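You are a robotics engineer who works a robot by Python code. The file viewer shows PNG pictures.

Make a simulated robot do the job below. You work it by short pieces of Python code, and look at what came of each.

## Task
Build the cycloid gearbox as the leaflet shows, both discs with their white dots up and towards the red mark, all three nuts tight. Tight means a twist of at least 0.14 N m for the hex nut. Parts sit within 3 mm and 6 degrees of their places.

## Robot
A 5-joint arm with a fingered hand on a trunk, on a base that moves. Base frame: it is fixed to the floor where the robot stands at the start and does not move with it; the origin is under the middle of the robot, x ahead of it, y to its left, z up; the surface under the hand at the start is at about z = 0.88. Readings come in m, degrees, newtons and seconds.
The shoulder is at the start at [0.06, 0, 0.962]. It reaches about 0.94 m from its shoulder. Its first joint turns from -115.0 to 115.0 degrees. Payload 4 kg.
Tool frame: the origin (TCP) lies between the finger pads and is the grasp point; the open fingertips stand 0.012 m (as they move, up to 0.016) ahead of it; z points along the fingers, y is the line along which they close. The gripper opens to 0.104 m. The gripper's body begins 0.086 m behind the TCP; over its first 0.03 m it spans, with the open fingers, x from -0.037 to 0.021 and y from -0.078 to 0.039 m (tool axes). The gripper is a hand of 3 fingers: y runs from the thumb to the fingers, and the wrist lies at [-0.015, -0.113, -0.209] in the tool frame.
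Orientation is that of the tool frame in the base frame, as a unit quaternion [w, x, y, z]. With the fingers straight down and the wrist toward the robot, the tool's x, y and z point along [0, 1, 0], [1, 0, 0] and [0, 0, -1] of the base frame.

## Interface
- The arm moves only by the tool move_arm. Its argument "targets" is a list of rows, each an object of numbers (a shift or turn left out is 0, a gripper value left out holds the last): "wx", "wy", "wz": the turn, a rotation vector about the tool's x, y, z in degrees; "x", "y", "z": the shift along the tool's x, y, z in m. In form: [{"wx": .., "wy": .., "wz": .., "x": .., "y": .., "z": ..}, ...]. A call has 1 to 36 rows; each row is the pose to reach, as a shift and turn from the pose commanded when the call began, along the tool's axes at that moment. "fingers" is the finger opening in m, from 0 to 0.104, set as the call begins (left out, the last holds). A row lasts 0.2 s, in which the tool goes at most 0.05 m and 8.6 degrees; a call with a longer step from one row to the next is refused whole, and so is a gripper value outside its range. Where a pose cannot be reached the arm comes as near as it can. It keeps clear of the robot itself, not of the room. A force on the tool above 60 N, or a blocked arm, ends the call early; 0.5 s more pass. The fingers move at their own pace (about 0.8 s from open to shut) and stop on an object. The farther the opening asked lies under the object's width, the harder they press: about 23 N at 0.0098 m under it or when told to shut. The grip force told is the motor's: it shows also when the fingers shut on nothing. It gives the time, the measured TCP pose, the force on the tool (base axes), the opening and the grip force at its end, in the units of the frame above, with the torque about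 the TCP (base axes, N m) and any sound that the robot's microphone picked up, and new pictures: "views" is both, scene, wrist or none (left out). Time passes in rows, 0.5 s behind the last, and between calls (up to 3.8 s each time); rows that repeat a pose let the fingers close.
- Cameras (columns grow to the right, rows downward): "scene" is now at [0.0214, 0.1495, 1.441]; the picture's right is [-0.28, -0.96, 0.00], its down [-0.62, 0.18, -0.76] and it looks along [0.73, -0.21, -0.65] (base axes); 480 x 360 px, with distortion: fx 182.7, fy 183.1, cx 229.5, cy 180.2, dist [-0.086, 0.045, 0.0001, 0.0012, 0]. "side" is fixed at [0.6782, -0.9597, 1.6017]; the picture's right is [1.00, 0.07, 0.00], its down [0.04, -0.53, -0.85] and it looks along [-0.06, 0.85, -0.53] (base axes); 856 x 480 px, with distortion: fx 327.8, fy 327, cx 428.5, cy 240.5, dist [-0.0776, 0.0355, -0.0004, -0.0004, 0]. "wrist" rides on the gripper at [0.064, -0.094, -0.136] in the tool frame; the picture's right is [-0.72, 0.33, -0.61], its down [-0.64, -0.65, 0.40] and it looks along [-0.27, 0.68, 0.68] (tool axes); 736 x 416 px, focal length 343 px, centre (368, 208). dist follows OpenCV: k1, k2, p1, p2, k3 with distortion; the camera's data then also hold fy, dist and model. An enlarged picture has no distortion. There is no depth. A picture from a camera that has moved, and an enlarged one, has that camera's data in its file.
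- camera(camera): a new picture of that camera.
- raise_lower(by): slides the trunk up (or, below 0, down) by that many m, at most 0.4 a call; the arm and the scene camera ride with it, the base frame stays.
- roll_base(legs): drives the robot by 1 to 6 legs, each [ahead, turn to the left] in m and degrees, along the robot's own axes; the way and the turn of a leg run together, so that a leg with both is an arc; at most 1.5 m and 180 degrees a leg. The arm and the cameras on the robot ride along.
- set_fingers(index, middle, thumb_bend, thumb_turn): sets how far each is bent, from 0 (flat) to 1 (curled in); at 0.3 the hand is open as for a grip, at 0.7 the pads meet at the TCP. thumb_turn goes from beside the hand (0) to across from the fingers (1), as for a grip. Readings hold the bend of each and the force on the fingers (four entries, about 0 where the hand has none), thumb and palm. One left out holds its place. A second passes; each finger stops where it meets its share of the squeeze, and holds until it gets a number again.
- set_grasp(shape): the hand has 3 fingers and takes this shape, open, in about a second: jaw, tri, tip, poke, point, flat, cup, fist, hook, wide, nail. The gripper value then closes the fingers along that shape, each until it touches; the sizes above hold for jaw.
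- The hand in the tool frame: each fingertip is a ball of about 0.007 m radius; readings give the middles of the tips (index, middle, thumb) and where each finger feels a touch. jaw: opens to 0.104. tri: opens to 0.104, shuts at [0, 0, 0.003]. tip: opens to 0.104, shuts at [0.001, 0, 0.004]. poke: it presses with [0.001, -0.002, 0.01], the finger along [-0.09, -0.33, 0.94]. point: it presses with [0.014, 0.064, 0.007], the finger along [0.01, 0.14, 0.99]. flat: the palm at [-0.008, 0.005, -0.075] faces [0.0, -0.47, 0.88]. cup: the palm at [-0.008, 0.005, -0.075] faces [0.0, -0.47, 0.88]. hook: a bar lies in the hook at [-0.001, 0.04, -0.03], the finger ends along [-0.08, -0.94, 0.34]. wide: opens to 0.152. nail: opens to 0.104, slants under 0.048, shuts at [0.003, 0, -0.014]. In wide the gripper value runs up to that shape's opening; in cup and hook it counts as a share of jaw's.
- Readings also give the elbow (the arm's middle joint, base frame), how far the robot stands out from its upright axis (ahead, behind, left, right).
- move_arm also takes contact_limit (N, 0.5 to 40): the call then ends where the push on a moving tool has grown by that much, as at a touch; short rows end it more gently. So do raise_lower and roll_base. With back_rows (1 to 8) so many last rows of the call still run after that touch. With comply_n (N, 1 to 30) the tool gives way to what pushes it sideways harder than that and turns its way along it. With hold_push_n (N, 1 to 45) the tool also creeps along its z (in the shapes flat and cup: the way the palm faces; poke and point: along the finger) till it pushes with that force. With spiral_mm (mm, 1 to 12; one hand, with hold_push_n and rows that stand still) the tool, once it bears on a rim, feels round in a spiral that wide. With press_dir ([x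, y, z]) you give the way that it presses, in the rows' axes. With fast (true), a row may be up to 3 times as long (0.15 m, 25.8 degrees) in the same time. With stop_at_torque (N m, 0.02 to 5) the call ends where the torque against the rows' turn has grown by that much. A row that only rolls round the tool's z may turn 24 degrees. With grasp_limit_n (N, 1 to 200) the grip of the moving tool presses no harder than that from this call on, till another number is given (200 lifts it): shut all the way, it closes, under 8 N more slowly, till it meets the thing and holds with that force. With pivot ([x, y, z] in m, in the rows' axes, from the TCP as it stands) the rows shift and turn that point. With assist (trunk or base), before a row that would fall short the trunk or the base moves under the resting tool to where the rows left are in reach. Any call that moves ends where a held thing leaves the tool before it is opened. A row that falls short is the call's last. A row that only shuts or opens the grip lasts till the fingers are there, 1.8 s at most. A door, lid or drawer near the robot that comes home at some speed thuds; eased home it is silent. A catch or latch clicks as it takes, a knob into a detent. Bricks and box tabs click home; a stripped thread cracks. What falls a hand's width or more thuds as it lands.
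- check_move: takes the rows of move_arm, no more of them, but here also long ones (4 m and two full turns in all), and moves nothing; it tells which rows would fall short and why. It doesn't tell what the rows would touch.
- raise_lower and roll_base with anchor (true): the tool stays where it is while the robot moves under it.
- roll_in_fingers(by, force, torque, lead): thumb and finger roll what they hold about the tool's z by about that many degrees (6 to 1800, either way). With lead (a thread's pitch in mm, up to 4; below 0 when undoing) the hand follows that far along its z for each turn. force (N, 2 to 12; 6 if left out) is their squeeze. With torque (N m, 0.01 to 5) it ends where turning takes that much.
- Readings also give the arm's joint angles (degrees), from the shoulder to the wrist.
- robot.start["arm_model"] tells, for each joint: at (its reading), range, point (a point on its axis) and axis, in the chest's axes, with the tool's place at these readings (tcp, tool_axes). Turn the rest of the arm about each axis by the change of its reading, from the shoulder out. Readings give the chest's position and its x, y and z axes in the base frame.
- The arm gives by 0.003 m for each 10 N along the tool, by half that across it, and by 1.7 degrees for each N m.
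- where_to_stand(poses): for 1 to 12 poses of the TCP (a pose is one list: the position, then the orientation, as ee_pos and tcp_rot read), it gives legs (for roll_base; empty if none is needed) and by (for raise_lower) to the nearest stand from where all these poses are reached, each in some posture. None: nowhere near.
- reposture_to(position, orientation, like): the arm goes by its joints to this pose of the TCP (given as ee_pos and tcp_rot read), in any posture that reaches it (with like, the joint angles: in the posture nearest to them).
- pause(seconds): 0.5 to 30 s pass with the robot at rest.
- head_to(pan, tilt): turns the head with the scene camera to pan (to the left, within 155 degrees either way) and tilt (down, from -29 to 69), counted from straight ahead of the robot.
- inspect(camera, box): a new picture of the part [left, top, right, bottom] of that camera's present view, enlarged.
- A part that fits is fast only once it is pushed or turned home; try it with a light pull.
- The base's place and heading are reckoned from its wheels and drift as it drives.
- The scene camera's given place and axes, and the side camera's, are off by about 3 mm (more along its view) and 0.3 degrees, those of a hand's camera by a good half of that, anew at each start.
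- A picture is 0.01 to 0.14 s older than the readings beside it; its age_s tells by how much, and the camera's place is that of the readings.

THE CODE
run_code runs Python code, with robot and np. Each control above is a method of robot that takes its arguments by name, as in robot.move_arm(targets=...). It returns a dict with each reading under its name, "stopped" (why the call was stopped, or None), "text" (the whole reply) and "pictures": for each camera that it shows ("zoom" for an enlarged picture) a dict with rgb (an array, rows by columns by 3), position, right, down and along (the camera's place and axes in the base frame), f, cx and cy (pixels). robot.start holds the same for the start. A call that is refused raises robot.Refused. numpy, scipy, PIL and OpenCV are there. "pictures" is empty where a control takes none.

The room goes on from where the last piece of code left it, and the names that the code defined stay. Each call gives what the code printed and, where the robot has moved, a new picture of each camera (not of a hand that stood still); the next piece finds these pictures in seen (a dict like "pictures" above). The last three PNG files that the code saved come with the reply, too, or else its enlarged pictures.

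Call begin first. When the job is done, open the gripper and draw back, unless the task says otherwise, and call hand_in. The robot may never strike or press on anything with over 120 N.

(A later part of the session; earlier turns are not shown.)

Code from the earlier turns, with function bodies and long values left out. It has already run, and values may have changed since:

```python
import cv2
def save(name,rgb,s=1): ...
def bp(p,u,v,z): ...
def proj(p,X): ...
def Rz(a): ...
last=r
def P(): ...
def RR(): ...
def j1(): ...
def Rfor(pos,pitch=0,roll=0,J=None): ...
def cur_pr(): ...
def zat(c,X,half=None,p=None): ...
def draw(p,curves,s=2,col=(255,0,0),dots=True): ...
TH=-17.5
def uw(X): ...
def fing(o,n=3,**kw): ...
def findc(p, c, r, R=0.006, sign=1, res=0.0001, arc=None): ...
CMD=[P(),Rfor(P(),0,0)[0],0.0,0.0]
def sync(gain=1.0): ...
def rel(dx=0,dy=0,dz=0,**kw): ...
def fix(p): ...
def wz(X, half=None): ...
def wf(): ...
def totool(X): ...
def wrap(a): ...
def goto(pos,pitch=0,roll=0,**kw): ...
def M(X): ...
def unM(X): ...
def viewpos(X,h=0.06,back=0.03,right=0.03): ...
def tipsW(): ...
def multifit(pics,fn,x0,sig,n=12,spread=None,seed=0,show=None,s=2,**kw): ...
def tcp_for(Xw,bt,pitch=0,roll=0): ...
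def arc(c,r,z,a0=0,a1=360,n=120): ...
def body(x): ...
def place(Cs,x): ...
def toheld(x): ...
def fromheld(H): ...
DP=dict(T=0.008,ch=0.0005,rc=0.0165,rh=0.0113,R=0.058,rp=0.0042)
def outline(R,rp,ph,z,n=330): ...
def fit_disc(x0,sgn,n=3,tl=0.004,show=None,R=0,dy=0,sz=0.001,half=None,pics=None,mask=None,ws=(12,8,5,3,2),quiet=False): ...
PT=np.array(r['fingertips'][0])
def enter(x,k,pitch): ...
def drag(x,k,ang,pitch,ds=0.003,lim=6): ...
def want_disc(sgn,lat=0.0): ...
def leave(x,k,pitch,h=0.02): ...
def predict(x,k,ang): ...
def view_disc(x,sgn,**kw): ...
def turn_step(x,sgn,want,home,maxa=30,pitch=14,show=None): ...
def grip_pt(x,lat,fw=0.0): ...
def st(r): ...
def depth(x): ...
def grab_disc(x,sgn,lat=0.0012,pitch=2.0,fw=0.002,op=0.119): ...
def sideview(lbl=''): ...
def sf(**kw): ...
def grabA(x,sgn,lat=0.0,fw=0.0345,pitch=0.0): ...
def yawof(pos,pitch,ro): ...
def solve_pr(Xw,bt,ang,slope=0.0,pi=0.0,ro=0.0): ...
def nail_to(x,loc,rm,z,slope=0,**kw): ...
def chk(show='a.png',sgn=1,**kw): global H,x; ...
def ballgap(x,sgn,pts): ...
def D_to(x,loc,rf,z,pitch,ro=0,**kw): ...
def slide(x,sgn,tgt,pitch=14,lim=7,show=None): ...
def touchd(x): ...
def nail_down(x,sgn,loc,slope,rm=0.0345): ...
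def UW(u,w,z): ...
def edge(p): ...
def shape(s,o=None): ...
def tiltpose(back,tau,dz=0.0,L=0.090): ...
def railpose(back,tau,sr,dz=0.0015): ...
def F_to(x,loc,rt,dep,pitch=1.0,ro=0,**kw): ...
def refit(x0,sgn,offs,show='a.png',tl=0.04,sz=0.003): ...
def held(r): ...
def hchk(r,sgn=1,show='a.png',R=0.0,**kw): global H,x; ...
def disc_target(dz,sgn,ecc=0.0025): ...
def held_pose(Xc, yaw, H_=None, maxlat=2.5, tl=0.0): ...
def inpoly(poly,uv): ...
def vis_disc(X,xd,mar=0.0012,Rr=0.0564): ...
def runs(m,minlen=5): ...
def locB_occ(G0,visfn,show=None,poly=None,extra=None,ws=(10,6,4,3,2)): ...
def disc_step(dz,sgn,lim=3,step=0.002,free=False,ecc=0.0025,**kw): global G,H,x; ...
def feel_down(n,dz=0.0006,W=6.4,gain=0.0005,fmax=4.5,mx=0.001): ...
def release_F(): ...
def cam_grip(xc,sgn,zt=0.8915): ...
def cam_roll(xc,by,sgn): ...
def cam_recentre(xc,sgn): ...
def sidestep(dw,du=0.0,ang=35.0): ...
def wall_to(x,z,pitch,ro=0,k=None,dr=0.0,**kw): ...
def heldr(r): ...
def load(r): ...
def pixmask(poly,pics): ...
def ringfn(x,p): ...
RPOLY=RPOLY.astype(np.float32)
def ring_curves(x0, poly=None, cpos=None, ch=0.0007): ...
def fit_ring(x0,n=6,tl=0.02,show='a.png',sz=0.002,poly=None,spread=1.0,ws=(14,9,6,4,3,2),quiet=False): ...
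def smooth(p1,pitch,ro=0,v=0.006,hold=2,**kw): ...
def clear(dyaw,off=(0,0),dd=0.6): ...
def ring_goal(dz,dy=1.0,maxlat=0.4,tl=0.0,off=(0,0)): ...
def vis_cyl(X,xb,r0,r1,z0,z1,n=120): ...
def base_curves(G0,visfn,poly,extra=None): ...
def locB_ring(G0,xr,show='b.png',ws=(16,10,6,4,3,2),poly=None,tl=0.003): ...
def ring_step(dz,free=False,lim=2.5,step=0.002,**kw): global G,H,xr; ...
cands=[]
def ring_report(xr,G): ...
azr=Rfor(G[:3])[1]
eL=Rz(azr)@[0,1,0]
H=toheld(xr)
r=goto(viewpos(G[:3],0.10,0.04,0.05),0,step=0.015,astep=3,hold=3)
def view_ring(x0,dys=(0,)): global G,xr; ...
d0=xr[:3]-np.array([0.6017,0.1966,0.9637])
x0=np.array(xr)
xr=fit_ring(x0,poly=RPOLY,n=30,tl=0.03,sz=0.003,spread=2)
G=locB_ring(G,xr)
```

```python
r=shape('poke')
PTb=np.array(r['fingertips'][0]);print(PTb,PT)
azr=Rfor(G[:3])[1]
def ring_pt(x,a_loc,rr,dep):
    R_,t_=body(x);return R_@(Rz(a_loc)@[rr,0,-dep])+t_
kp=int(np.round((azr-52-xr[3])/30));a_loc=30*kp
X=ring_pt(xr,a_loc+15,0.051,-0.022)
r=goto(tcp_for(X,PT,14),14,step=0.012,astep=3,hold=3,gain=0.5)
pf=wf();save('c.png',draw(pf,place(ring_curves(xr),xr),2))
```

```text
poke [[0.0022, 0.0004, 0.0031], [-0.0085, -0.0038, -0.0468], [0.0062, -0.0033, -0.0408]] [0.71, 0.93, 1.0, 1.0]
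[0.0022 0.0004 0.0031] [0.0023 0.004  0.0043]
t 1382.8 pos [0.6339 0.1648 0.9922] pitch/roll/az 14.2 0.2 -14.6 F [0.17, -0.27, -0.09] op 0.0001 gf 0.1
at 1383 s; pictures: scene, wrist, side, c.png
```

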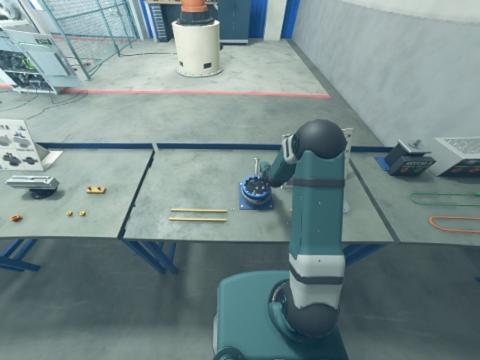

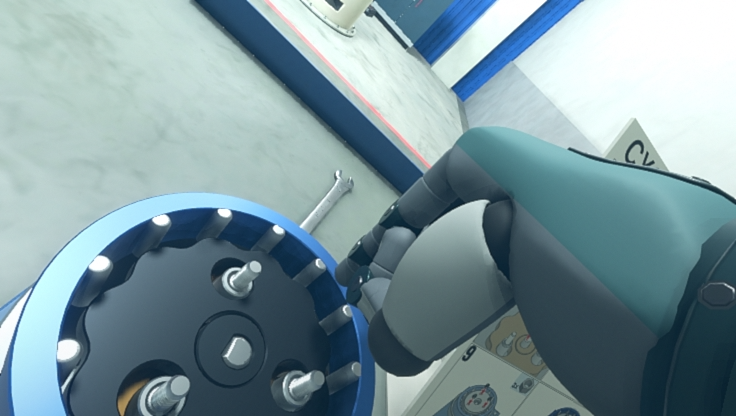

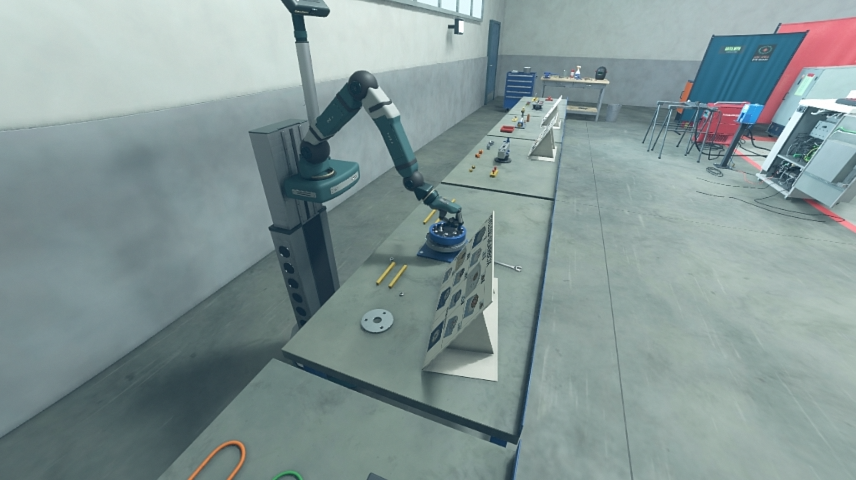

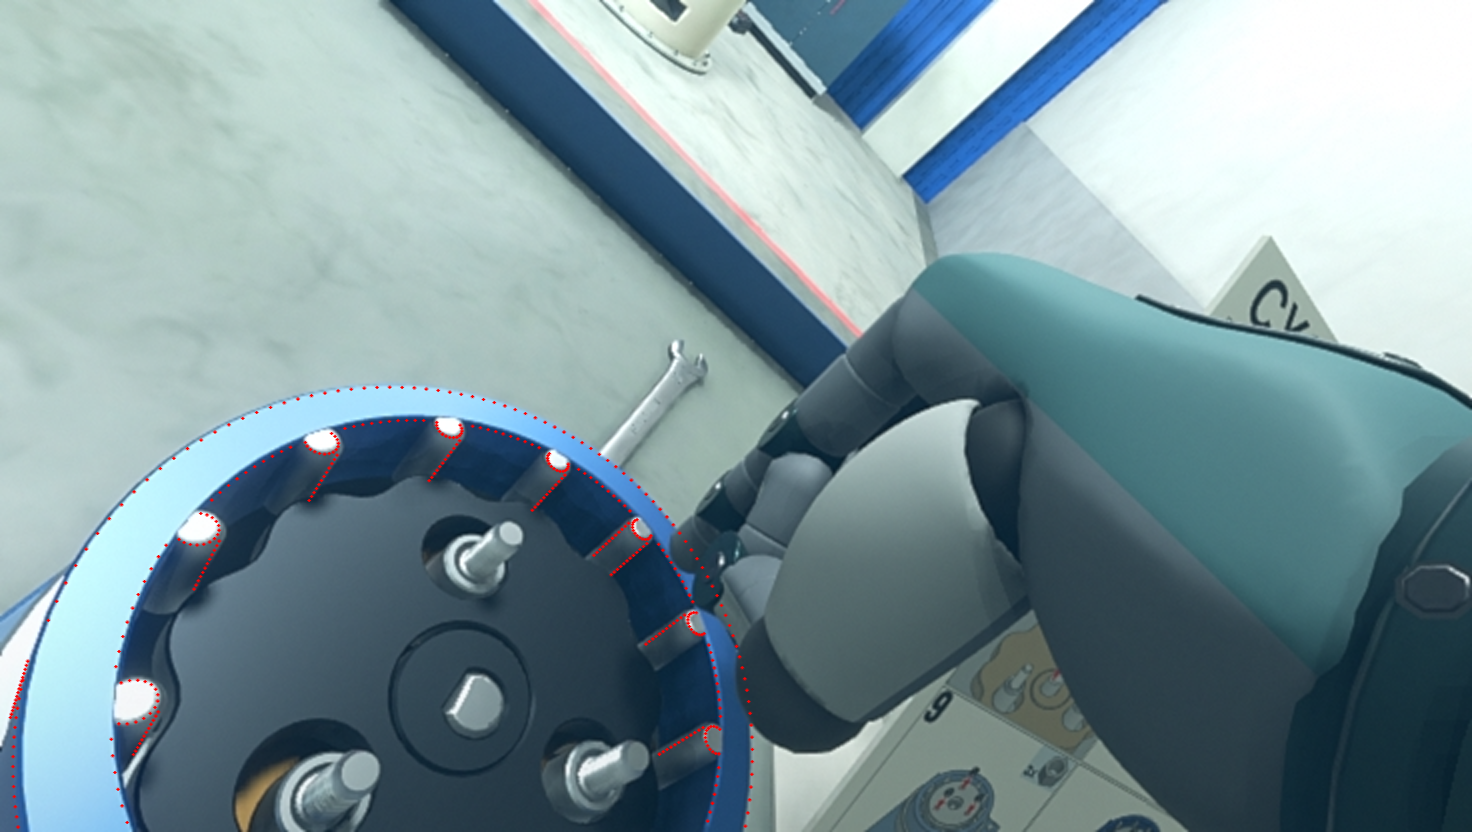

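```python
PTb=np.array(last['fingertips'][0]);print(last['fingertips'])
PPOLY=np.array([[470,122],[736,150],[736,416],[385,416],[366,350],[345,305],[332,270],[350,243],[380,210],[425,170],[455,135]],np.float32)
xr=fit_ring(xr,poly=PPOLY,n=6,tl=0.01,sz=0.001,spread=0.5)
X=ring_pt(xr,a_loc+15,0.051,0.006)
r=goto(tcp_for(X,PTb,14),14,step=0.002,contact_limit=2.5,gain=0);st(r)
assert not r['stopped']
xg=np.r_[G[:2]+(xr[:2]-np.array([0.6052,0.201])),xr[2],G[3]+0.8,xr[4],xr[5]];x_start=xr.copy();print(xg)
def push_pt(s,rr=0.0535,da=9.3):
    y=x_start+s*(xg-x_start);Q=ring_pt(y,a_loc+da,rr,0.006);Q[2]=X[2];return Q
r=goto(tcp_for(push_pt(0),PTb,14),14,step=0.0015,contact_limit=5,gain=0,hold=3);st(r)
r=goto(tcp_for(push_pt(0.35),PTb,14),14,step=0.001,contact_limit=6,gain=0,hold=3);st(r)
xr=fit_ring(x_start+0.3*(xg-x_start),poly=PPOLY,n=16,tl=0.02,sz=0.002,spread=1.5);ring_report(xr,G)
```

```text
[[0.0022, 0.0004, 0.0031], [-0.0085, -0.0038, -0.0468], [0.0062, -0.0033, -0.0408]]
ring [0.6055 0.201  0.9666] yaw 26.25 rel 7.91 tilt(lat,lon) [-2.4  1. ] tool [ 28.9 -42.1  16.2] q 0.73
t 1386.2 pos [0.6355 0.1607 0.963 ] pitch/roll/az 14.2 -0.0 -14.9 F [0.3, -0.4, -0.3] op 0.0001 gf 0.0   
   F [0.3, -0.4, -0.3] T [0.02, -0.01, -0.02] z 0.963 op 0.0001 gf 0.0 ff [0.1, 0.0, 0.0, 0.0, 0.1, 0.0] 
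   tips [[0.0022, 0.0004, 0.0031], [-0.0085, -0.0038, -0.0468], [0.0062, -0.0033, -0.0408]] 
   touch None
[ 0.6002  0.1964  0.9666 16.6404 -0.0381  0.0255]
t 1388.1 pos [0.6335 0.1566 0.9642] pitch/roll/az 14.2 0.1 -15.4 F [-0.82, 1.24, 0.16] op 0.0001 gf 0.0   
   F [-0.82, 1.24, 0.16] T [0.04, -0.01, -0.01] z 0.9642 op 0.0001 gf 0.0 ff [1.5, 0.1, 0.0, 0.0, 0.0, 0.1] 
   tips [[0.0022, -0.001, 0.003], [-0.0085, -0.0038, -0.0468], [0.0062, -0.0033, -0.0408]] 
   touch [[-0.0025, 0.0059, 0.003], None, None]
t 1390.3 pos [0.6296 0.1535 0.9639] pitch/roll/az 14.3 0.1 -15.7 F [-0.85, 2.36, 0.0] op 0.0001 gf 0.1   
   F [-0.85, 2.36, 0.0] T [-0.02, -0.01, -0.01] z 0.9639 op 0.0001 gf 0.1 ff [3.7, 0.0, 0.0, 0.0, 0.0, 0.1] 
   tips [[0.002, 0.0001, 0.0031], [-0.0085, -0.0038, -0.0468], [0.0062, -0.0033, -0.0408]] 
   touch [[-0.0035, 0.0052, 0.0016], None, None]
ring [0.6049 0.1992 0.9656] yaw 24.42 rel 6.29 tilt(lat,lon) [-2.4  1. ] tool [ 38.4 -35.9 -10.5] q 0.73
I r 52.6 ang 6.3 depth 5.5 | M r 53.3 ang 13.8 depth -41.2 | T r 41.2 ang -5.1 depth -36.2 | 
pin at   37  bottom z -32.6  gap black 3.2 orange 9.6
pin at   67  bottom z -33.0  gap black 2.9 orange 7.4
pin at   97  bottom z -32.6  gap black 2.4 orange 4.7
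pin at  127  bottom z -31.6  gap black 1.8 orange 1.7
pin at  157  bottom z -30.3  gap black 1.1 orange -1.3
pin at -173  bottom z -29.0  gap black 0.8 orange -4.0
pin at -143  bottom z -27.9  gap black 1.3 orange -5.9
pin at -113  bottom z -27.6  gap black 2.1 orange -6.3
pin at  -83  bottom z -27.9  gap black 2.7 orange -4.6
pin at  -53  bottom z -28.9  gap black 3.1 orange -1.3
pin at  -23  bottom z -30.2  gap black 3.3 orange 2.8
pin at    7  bottom z -31.6  gap black 3.4 orange 7.1
  >>> off (far,left,up) mm [ 4.34  3.85 -2.29] dyaw 8.58
at 1390 s; pictures: scene, wrist, side, a.png
```

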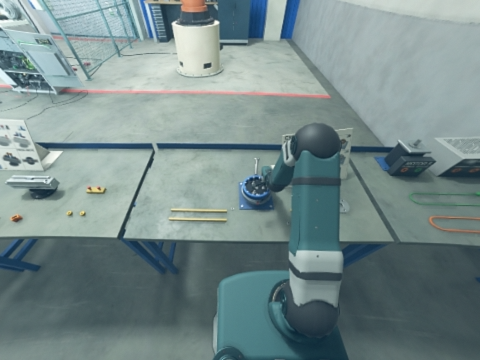

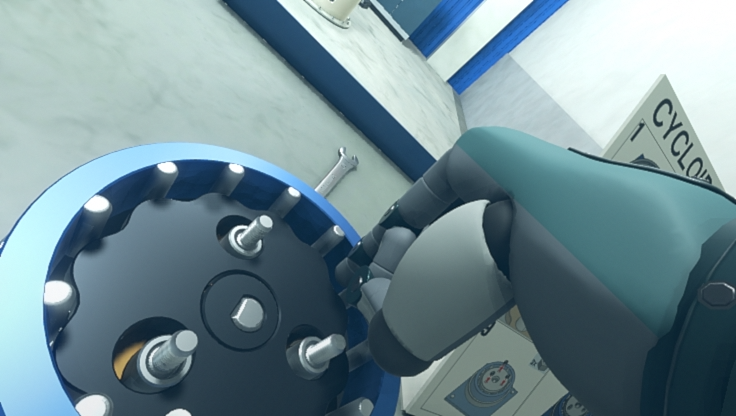

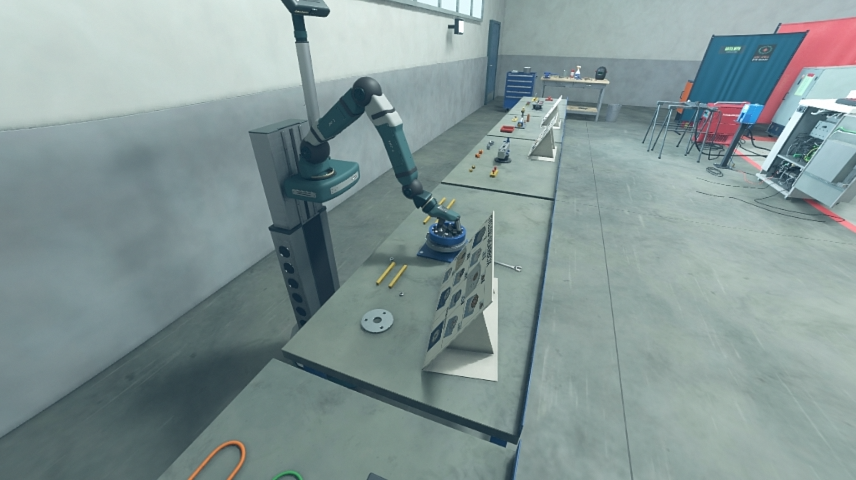

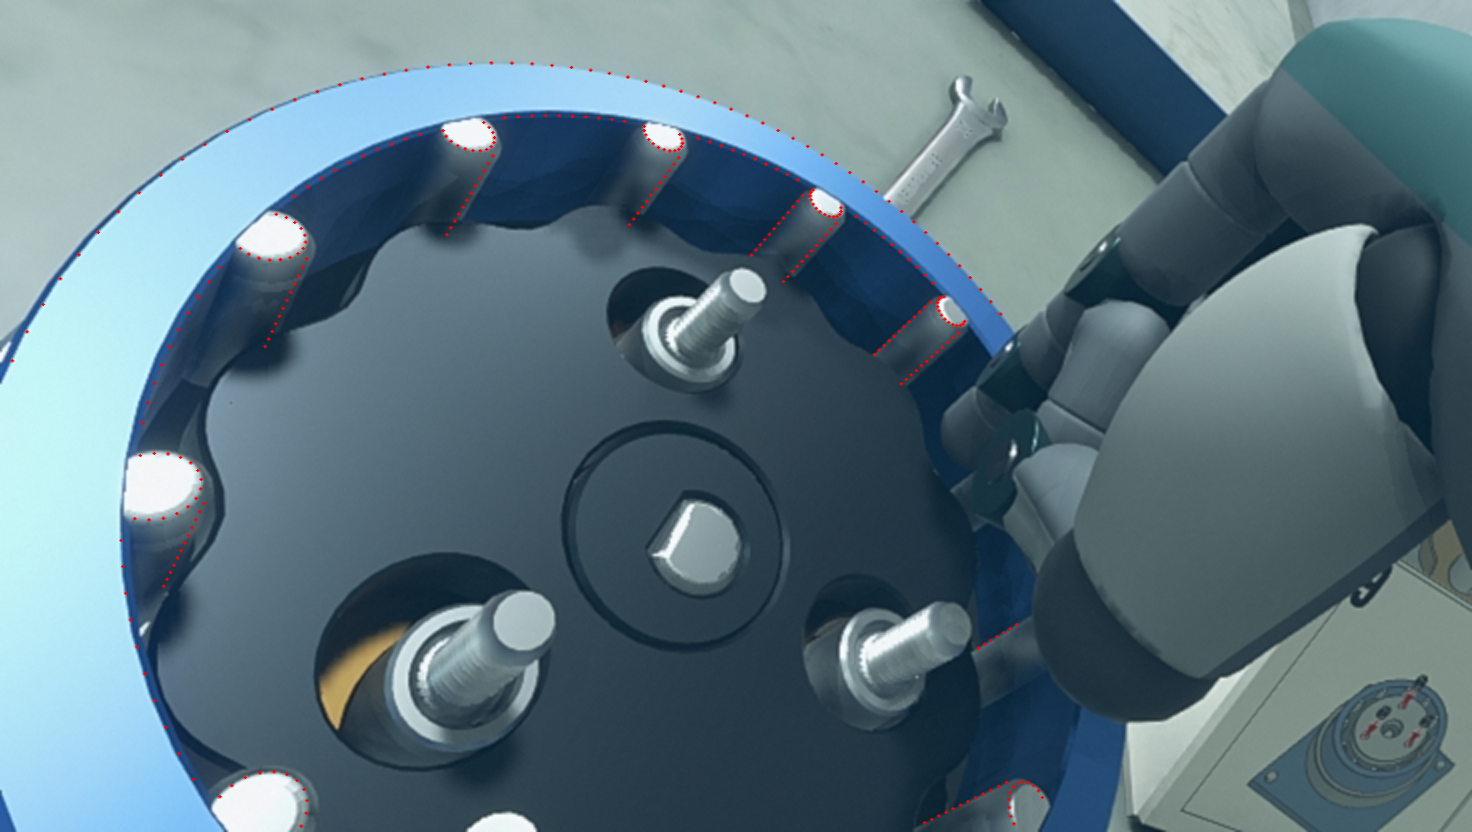

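```python
def push_pin(a_arm,s1,dep=0.007,rr=0.0545,lim=6,dyaw=0.8,enter_=True):
    global xr,x_start,xg,a_loc,X
    if enter_:
        a_loc=30*int(np.round((azr+a_arm-xr[3])/30))
        X=ring_pt(xr,a_loc+15,0.052,-0.014)
        r=goto(tcp_for(X,PTb,14),14,step=0.006,quiet=True,gain=0,hold=2)
        xr=fit_ring(xr,poly=PPOLY,n=6,tl=0.01,sz=0.001,spread=0.5)
        X=ring_pt(xr,a_loc+15,0.052,dep)
        r=goto(tcp_for(X,PTb,14),14,step=0.002,contact_limit=2.5,gain=0,quiet=True);assert not r['stopped'],r['text']
    x_start=xr.copy();xg=np.r_[G[:2],xr[2],xr[3]-((xr[3]-G[3]-dyaw+15)%30-15),xr[4],xr[5]]
    r=goto(tcp_for(push_pt(0,rr,9.3),PTb,14),14,step=0.0015,contact_limit=5,gain=0,hold=2,quiet=True);load(r)
    r=goto(tcp_for(push_pt(s1,rr,9.3),PTb,14),14,step=0.001,contact_limit=lim,gain=0,hold=3,quiet=True);load(r)
    xr=fit_ring(x_start+0.75*s1*(xg-x_start),poly=PPOLY,n=20,tl=0.02,sz=0.002,spread=1.5);ring_report(xr,G);return r
Q=ring_pt(xr,a_loc+14,0.051,0.0055)
r=goto(tcp_for(Q,PTb,14),14,step=0.002,quiet=True,gain=0);r=rel(dz=0.02,step=0.005,gain=0,quiet=True)
r=push_pin(-83,0.55)
```

```text
ring [0.6048 0.1994 0.9658] yaw 24.48 rel 6.33 tilt(lat,lon) [-2.3  1. ] tool [ 48.3 -26.1  12.5] q 0.74
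pitch 14.0 z 0.9614 F [ 0.11  0.57 -0.1 ] T [-0.028  0.023  0.03 ] op 0.0001 gf 0.0 ff [0.0, 0.0, 0.0, 0.0, 0.0, 0.0]  
     tips [[0.003, -0.0005, 0.0034], [-0.0085, -0.0038, -0.0468], [0.0062, -0.0033, -0.0408]] touch None
pitch 14.2 z 0.9622 F [-0.05  1.56  0.13] T [ 0.029  0.009 -0.02 ] op 0.0001 gf 0.1 ff [0.0, 0.0, 0.0, 0.1, 0.1, 0.1] stopped in row 11: the force on the tool changed by as much as was asked; the commanded pose now lies on the row's line, as far along as the tool got 
     tips [[0.003, -0.0005, 0.0034], [-0.0085, -0.0038, -0.0468], [0.0062, -0.0033, -0.0408]] touch None
ring [0.6004 0.1964 0.9588] yaw 16.92 rel 29.17 tilt(lat,lon) [0.5 0.4] tool [ 52.6 -16.9   0.4] q 0.65
I r 52.3 ang 13.8 depth -1.6 | M r 60.8 ang -3.8 depth -49.5 | T r 46.2 ang -1.1 depth -43.7 | 
pin at   29  bottom z -37.2  gap black 2.0 orange 2.7
pin at   59  bottom z -36.9  gap black 2.2 orange 2.7
pin at   89  bottom z -36.6  gap black 2.5 orange 2.5
pin at  119  bottom z -36.5  gap black 2.2 orange 2.3
pin at  149  bottom z -36.5  gap black 1.9 orange 2.0
pin at  179  bottom z -36.7  gap black 1.8 orange 1.7
pin at -151  bottom z -37.0  gap black 1.7 orange 1.4
pin at -121  bottom z -37.3  gap black 1.7 orange 1.3
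pin at  -91  bottom z -37.6  gap black 1.7 orange 1.6
pin at  -61  bottom z -37.7  gap black 1.7 orange 2.2
pin at  -31  bottom z -37.7  gap black 1.8 orange 2.6
pin at   -1  bottom z -37.5  gap black 1.9 orange 2.7
  >>> off (far,left,up) mm [ 0.49  0.17 -9.11] dyaw 1.08
at 1402 s; pictures: scene, wrist, side, a.png
```

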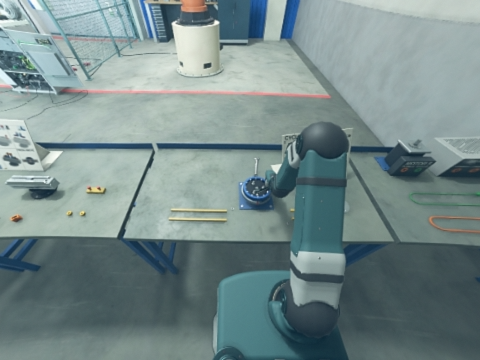

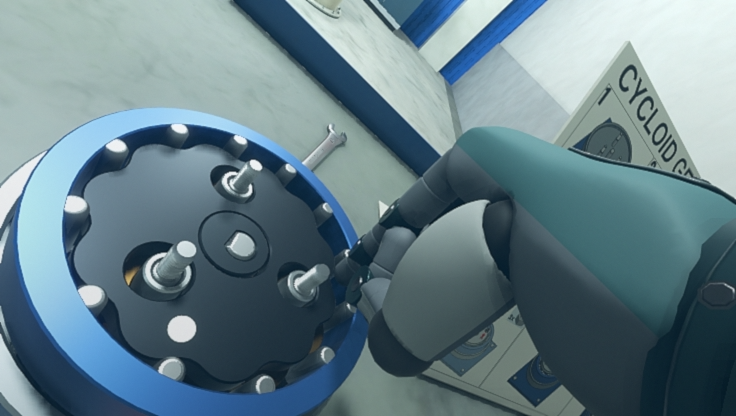

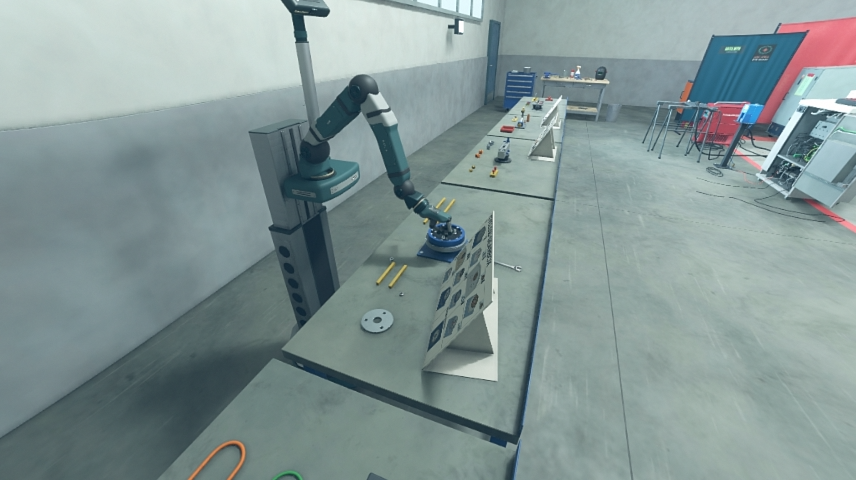

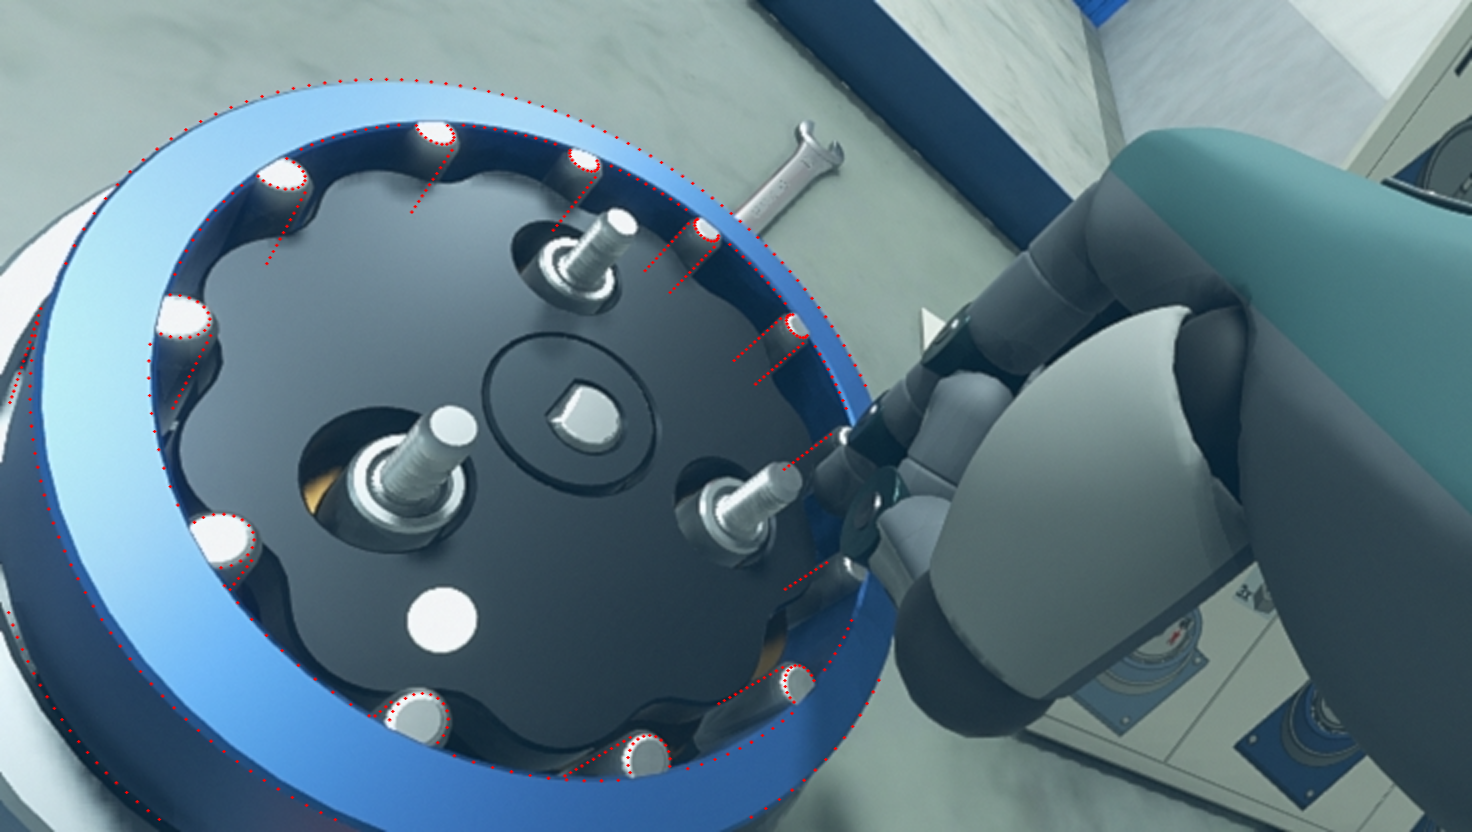

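```python
r=rel(dz=0.03,step=0.005,gain=0,quiet=True)
r=goto(viewpos(G[:3],0.10,0.04,0.05),0,step=0.015,astep=3,hold=3);sync()
r=shape('jaw',0.04)
xr=fit_ring(xr,poly=RPOLY,n=10,tl=0.02,sz=0.002,spread=1,show='a.png')
G=locB_ring(G,xr);ring_report(xr,G)
xd=np.r_[disc_target(-0.018-DP['T'],-1),G[3]+150.6,0,0]
xd=fit_disc(xd,-1,show='b.png');print('disc off',((xd[:3]-disc_target(-0.018-DP['T'],-1))*1e3).round(2),wrap(xd[3]-G[3]-150))
save('c.png',zat('side',unM(G[:3]-[0,0,0.02]),72)['rgb'],1.6)
```

```text
t 1405.3 pos [0.5497 0.1573 1.0678] pitch/roll/az 0.2 -0.1 -17.8 F [-0.1, -0.18, -0.02] op 0.0001 gf 0.0   
jaw [[0.0055, 0.0272, 0.0047], [-0.0103, 0.0268, 0.0041], [0.0002, -0.028, 0.003]] [0.54, 0.54, 0.55, 1.0]
ring [0.6005 0.1978 0.9577] yaw 16.55 rel 28.67 tilt(lat,lon) [-0.4  0.2] tool [ 54.2  35.5 109.9] q 0.69
base [ 0.5998  0.1979  0.9672 15.7975] tilt [ 0.13 -0.07] q 0.98
I r 50.1 ang -14.6 depth -104.9 | M r 65.7 ang -12.4 depth -105.4 | T r 84.2 ang 6.1 depth -106.2 | 
pin at   29  bottom z -37.9  gap black 2.4 orange 2.4
pin at   59  bottom z -38.0  gap black 2.3 orange 2.2
pin at   89  bottom z -37.9  gap black 1.9 orange 1.9
pin at  119  bottom z -37.7  gap black 1.6 orange 1.7
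pin at  149  bottom z -37.5  gap black 1.5 orange 1.5
pin at  179  bottom z -37.3  gap black 1.7 orange 1.3
pin at -151  bottom z -37.1  gap black 1.9 orange 1.3
pin at -121  bottom z -37.1  gap black 2.1 orange 1.5
pin at  -91  bottom z -37.1  gap black 2.3 orange 2.1
pin at  -61  bottom z -37.3  gap black 2.4 orange 2.7
pin at  -31  bottom z -37.5  gap black 2.5 orange 2.6
pin at   -1  bottom z -37.7  gap black 2.5 orange 2.5
  >>> off (far,left,up) mm [ 0.66  0.   -9.52] dyaw 0.76
disc [0.6001 0.2    0.9509] uw [0.6007 0.346 ] yaw 166.14 rel 178.03 tilt [ 0.  -0.2] tool [ 56.2  34.5 116.8] q 0.77
disc off [-0.3  -0.37  1.64] 0.34009856185051035
at 1409 s; pictures: scene, wrist, side, a.png, b.png, c.png
```

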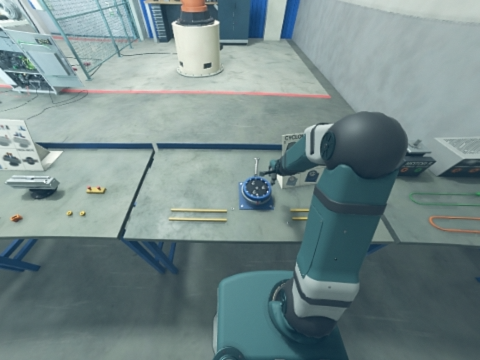

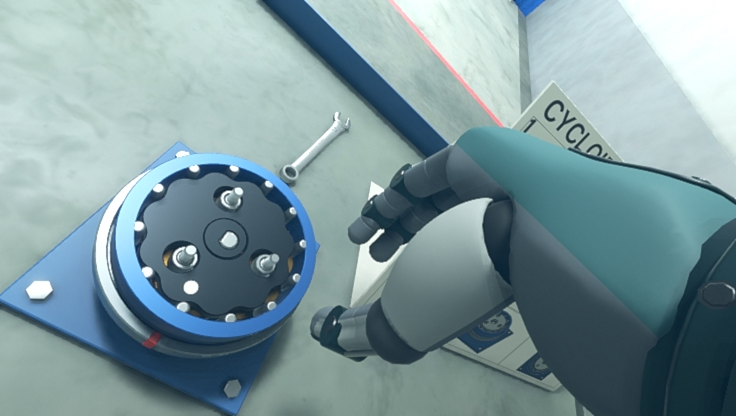

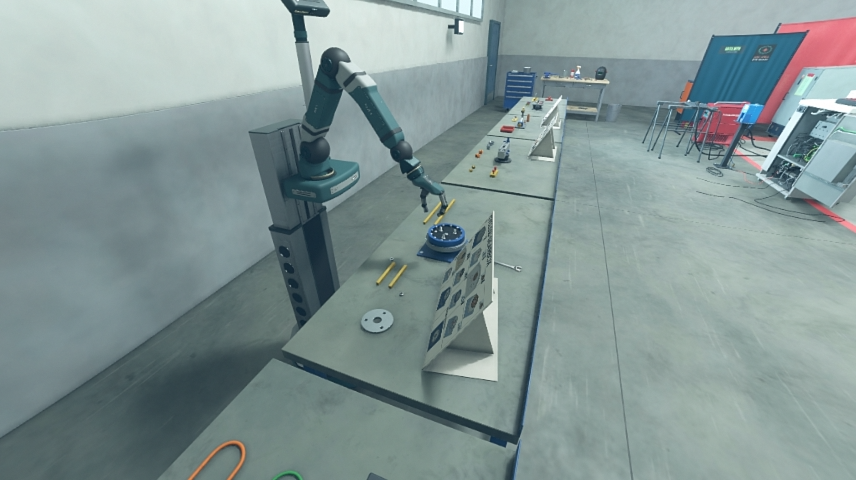

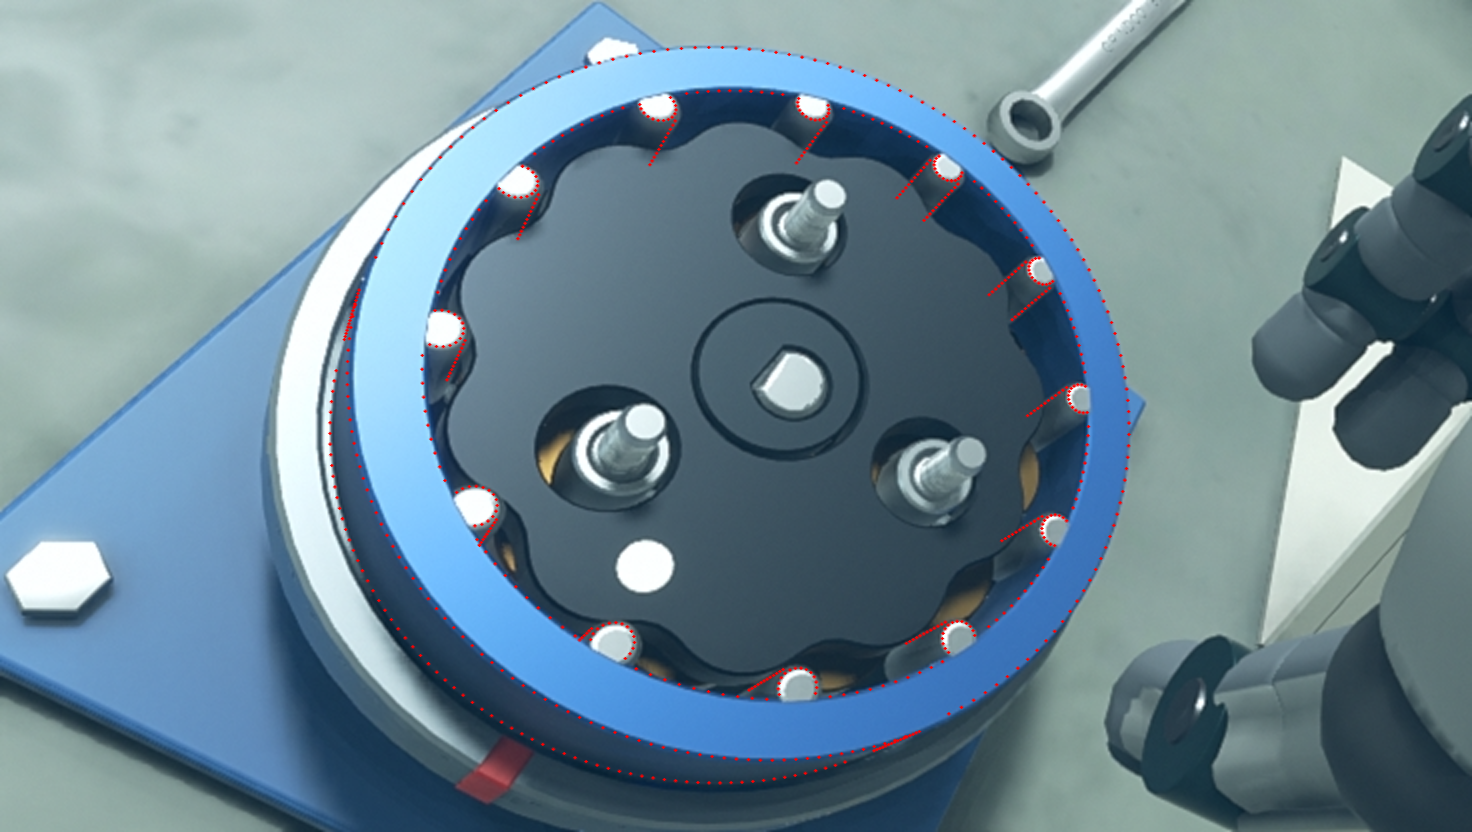

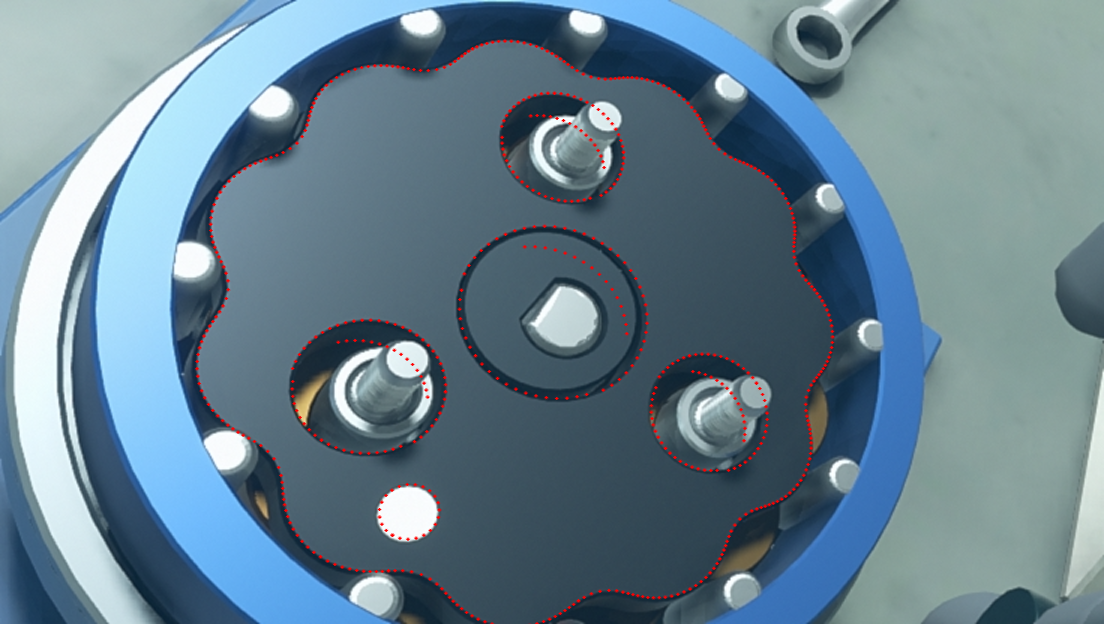

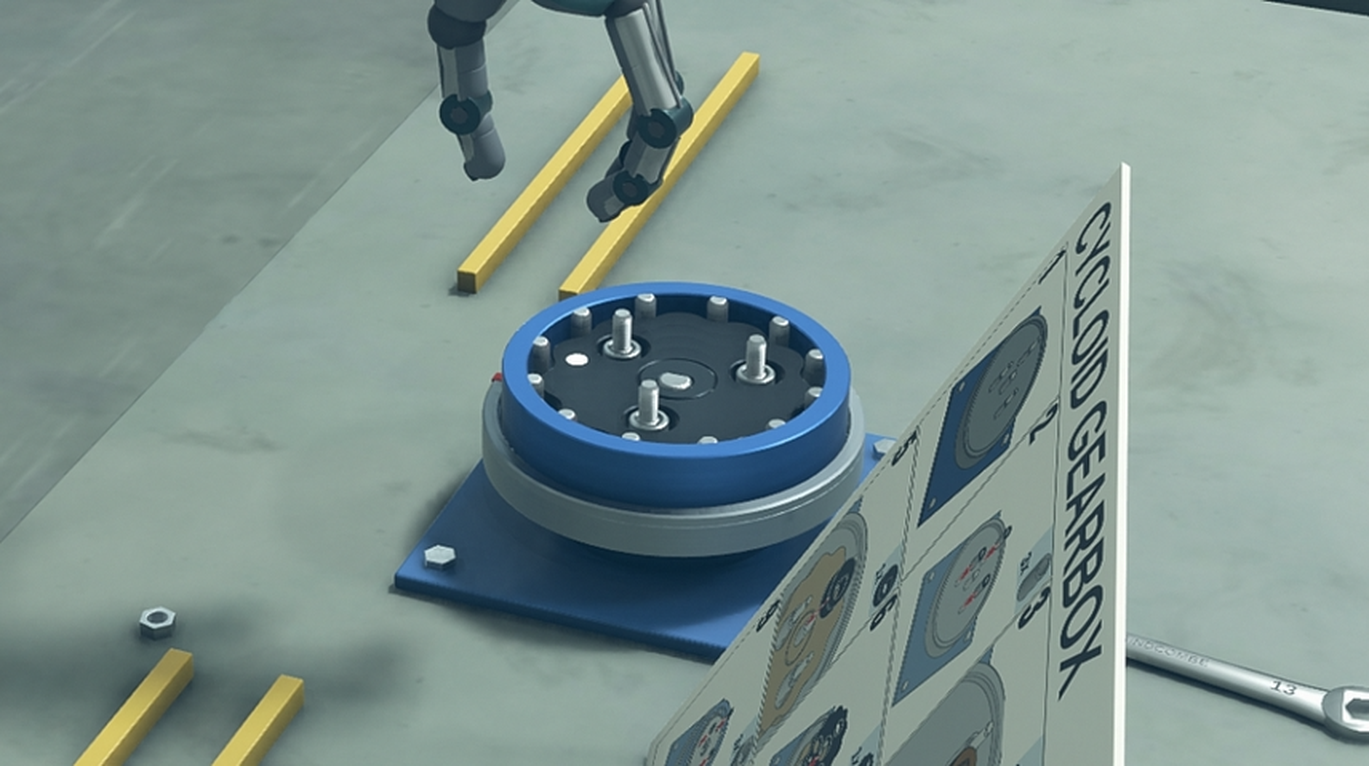

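```python
xring=xr.copy()
Xc=M([0.482,-0.270,0.885]);print(Xc,uw(unM(Xc)),Rfor(Xc)[1],np.linalg.norm((Xc-j1())[:2]),TH)
r=goto(UW(0.50,0.22,1.07),0,step=0.02,quiet=True)
r=goto(viewpos(Xc,0.075,0.045,0.04),0,step=0.02,hold=3);sync()
pz=wz(Xc,150);save('a.png',pz['rgb'],2)
```

```text
[ 0.4309 -0.2304  0.885 ] [ 0.5409 -0.1126] -56.67545439365202 0.6413728720258087 -17.5
t 1414.5 pos [ 0.3715 -0.2178  0.9593] pitch/roll/az -0.1 -0.5 -60.7 F [0.05, -0.42, 0.58] op 0.0396 gf 0.1
at 1415 s; pictures: scene, wrist, side, a.png
```

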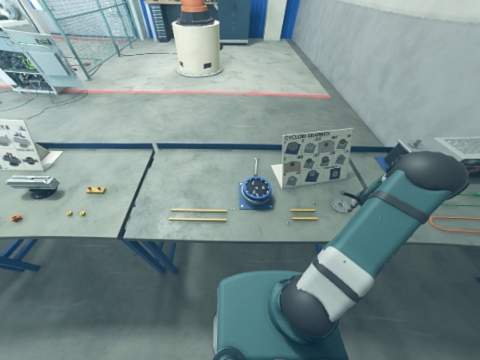

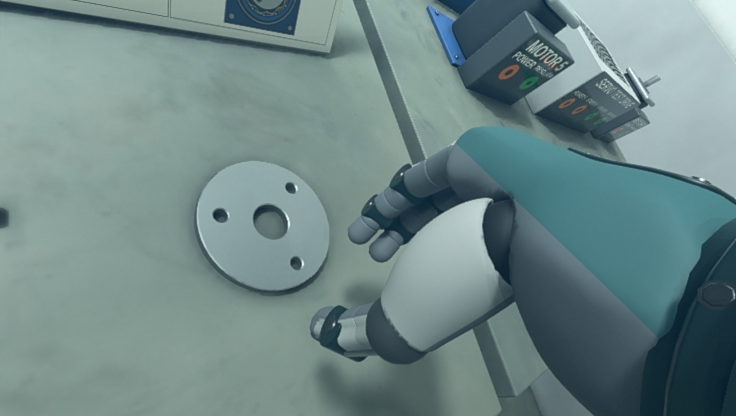

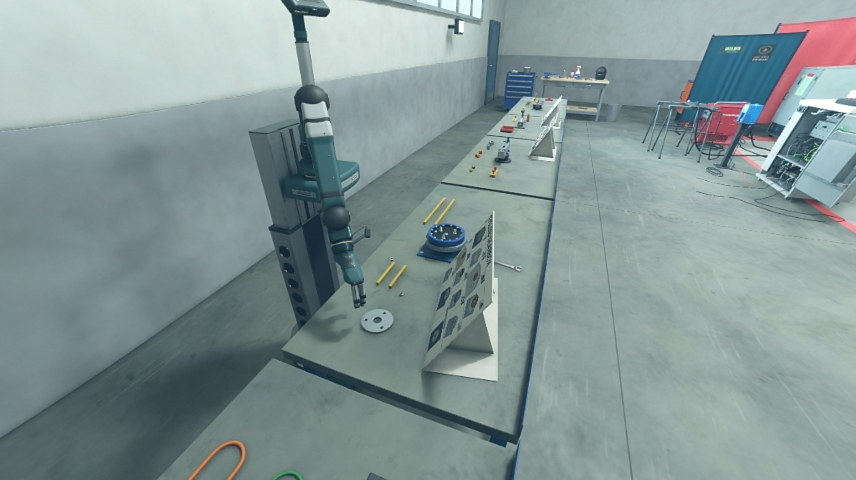

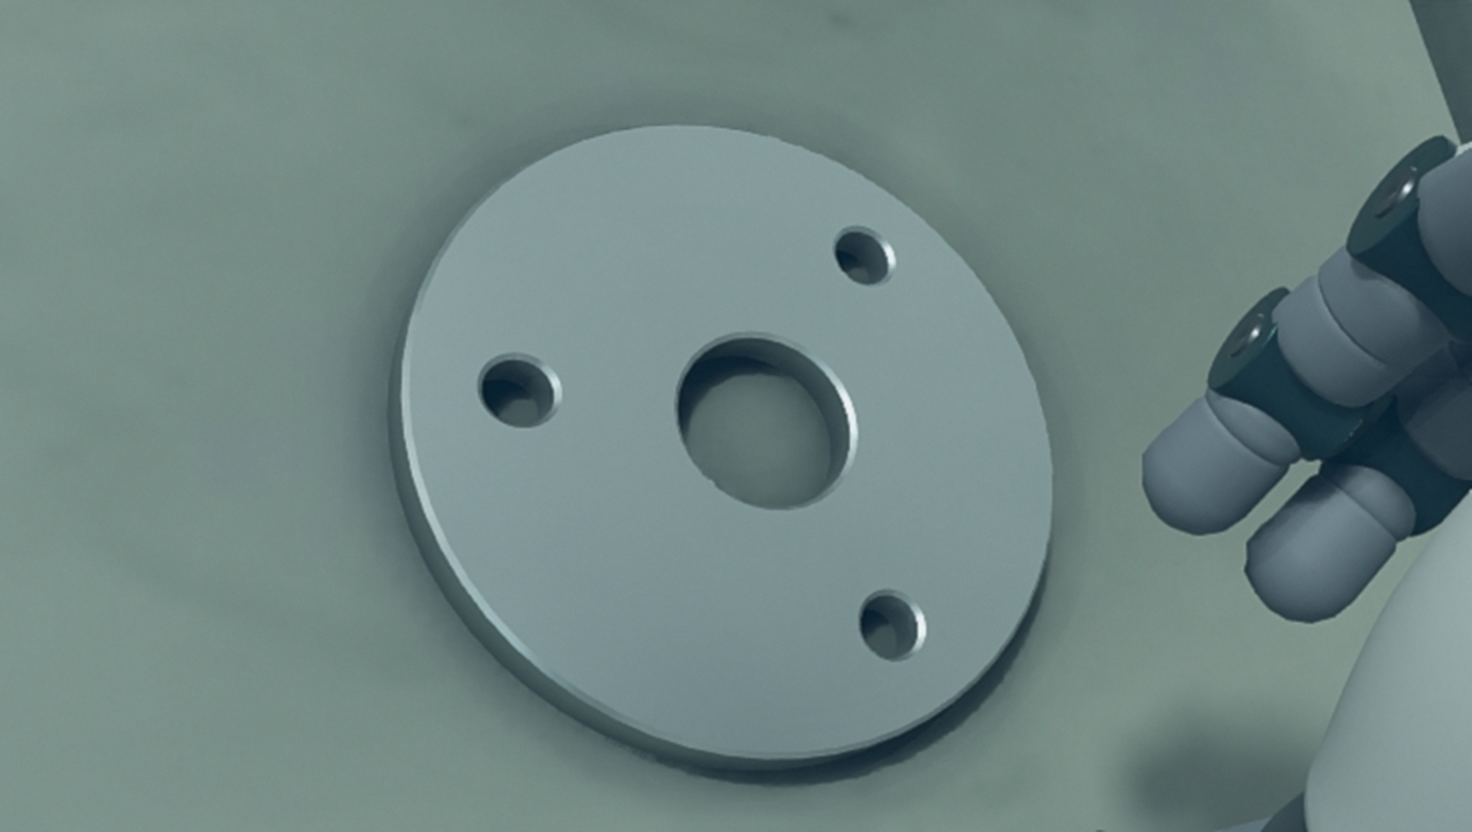

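```python
CP=dict(Ro=0.0475,rc=0.013,rh=0.0045,T=0.006,ch=0.0007)
def cover_curves(x0,d=None,poly=None,vis=None,va=None):
    d=CP if d is None else d
    pf=fix(dict(f=343.1,cx=368.,cy=208.));R_,t_=body(x0);o=R_.T@(pf['position']-t_);ch=d['ch']
    a=np.degrees(np.arctan2(o[1],o[0]));dd=np.hypot(o[0],o[1]);w=np.degrees(np.arccos(min(1,0.0475/dd)))
    Cs=[arc([0,0],d['Ro']-ch,0,n=160),arc([0,0],d['Ro'],-ch,a-w+8,a+w-8,40),arc([0,0],d['Ro'],-d['T']+ch,a-w+12,a+w-12,40)]
    for c,r_,n in [(np.zeros(2),d['rc'],50)]+[(0.034*np.array([np.cos(b),np.sin(b)]),d['rh'],28) for b in np.radians([0,120,240])]:
        aa=np.degrees(np.arctan2(o[1]-c[1],o[0]-c[0]))
        Cs+=[arc(c,r_+ch,0,n=n),arc(c,r_,-ch,aa+110,aa+250,n//2)]
        if r_>0.01: Cs+=[arc(c,r_,-d['T']+ch,aa+130,aa+230,16)]
    if poly is None and vis is None: return Cs
    out=[]
    for C in Cs:
        W_=C@R_.T+t_;uv=proj(pf,W_);m=(uv[:,0]>2)&(uv[:,0]<734)&(uv[:,1]>2)&(uv[:,1]<414)
        if poly is not None: m&=~inpoly(poly,uv)
        if vis is not None: m&=vis(W_)
        out+=[C[s_] for s_ in runs(m,4)]
    return out
def zoom_on(W_,mar=10):
    p=fix(dict(f=343.1,cx=368.,cy=208.));uv=proj(p,W_);lo,hi=uv.min(0)-mar,uv.max(0)+mar;c=(lo+hi)/2;hw=min(max((hi-lo)[0]/2,(hi-lo)[1]/2*736/416,62),367)
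    return wz(p['position']+0.2*(p['along']+(c[0]-368)/343.1*p['right']+(c[1]-208)/343.1*p['down']),hw)
def fit_cover(x0,n=8,tl=0.004,show='a.png',sz=0.001,poly=None,vis=None,spread=1.0,ws=(14,9,6,4,3,2),quiet=False,R=0):
    x0=np.array(x0,float);Cs=cover_curves(x0,poly=poly,vis=vis);pics=[zoom_on(np.vstack(place(Cs,x0)),10+R*1500)]
    if R>0:
        c,sc=findc(pics[0],x0[:3],CP['Ro']-CP['ch'],R,0,res=0.0003);x0[:2]=c[:2];Cs=cover_curves(x0,poly=poly,vis=vis)
    fn=lambda y,p_:place(Cs,y)
    x,q=multifit(pics,fn,x0,[.003,.003,sz,4,tl,tl],n=n,spread=np.array([.0008,.0008,sz/2,1.5,tl/2,tl/2])*spread,ws=ws,minG=0.8)
    Cs=cover_curves(x,poly=poly,vis=vis)
    x,q=multifit(pics,fn,x,[.003,.003,sz,4,tl,tl],n=4,spread=np.array([.001,.001,sz/2,1,tl/2,tl/2])*0.3,ws=(5,3,2),minG=0.8,show=show,s=2)
    az=Rfor(x[:3])[1]
    if not quiet: print('cover',x[:3],'uw',uw(unM(x[:3])),'yaw %.2f rel %.2f tilt(lat,lon)'%(x[3],(x[3]-az+60)%120-60),np.degrees(Rz(-az)@np.r_[x[4:],0])[:2].round(1),'tool',(totool(x[:3])*1e3).round(1),'q %.2f'%q)
    return x
hs=[bp(pz,u/2,v/2,0.886) for u,v in ((864,256),(520,390),(892,625))];c0=np.mean(hs,0);print(c0,[np.linalg.norm(h-c0) for h in hs],[np.degrees(np.arctan2(*(h-c0)[1::-1])) for h in hs])
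xc=np.r_[c0,np.degrees(np.arctan2(*(hs[0]-c0)[1::-1])),0,0]
fnf=lambda y,p_:place(cover_curves(xc,dict(zip(('Ro','rc','rh','T','ch'),y[6:]))),y[:6])
y,q=multifit([pz],fnf,np.r_[xc,0.048,0.013,0.0045,0.006,0.0007],[.002,.002,.003,2,.003,.003,.002,.001,.001,.002,.0003],n=16,spread=[.0002,.0002,.0003,.2,0,0,.0005,.0003,.0003,.0007,.0001],ws=(8,5,3,2),minG=0.8,show='a.png',s=2)
print(y[:6],y[6:]*1e3,q,'rel',(y[3]-Rfor(y[:3])[1])%120,'want',(G[3]-Rfor(G[:3])[1])%120)
```

```text
[ 0.4287 -0.2341  0.886 ] [np.float64(0.03434455176310967), np.float64(0.03424757601070556), np.float64(0.034264235808784675)] [np.float64(-54.34280987457709), np.float64(65.71877779705795), np.float64(-174.4524947403149)]
[  0.4283  -0.2332   0.8867 -54.3504  -0.0024  -0.0018] [47.9467 12.9699  4.5625  0.0758  0.0363] 0.9562363238512035 rel 2.6356436001895815 want 27.879965102357247
at 1415 s; pictures: a.png
```

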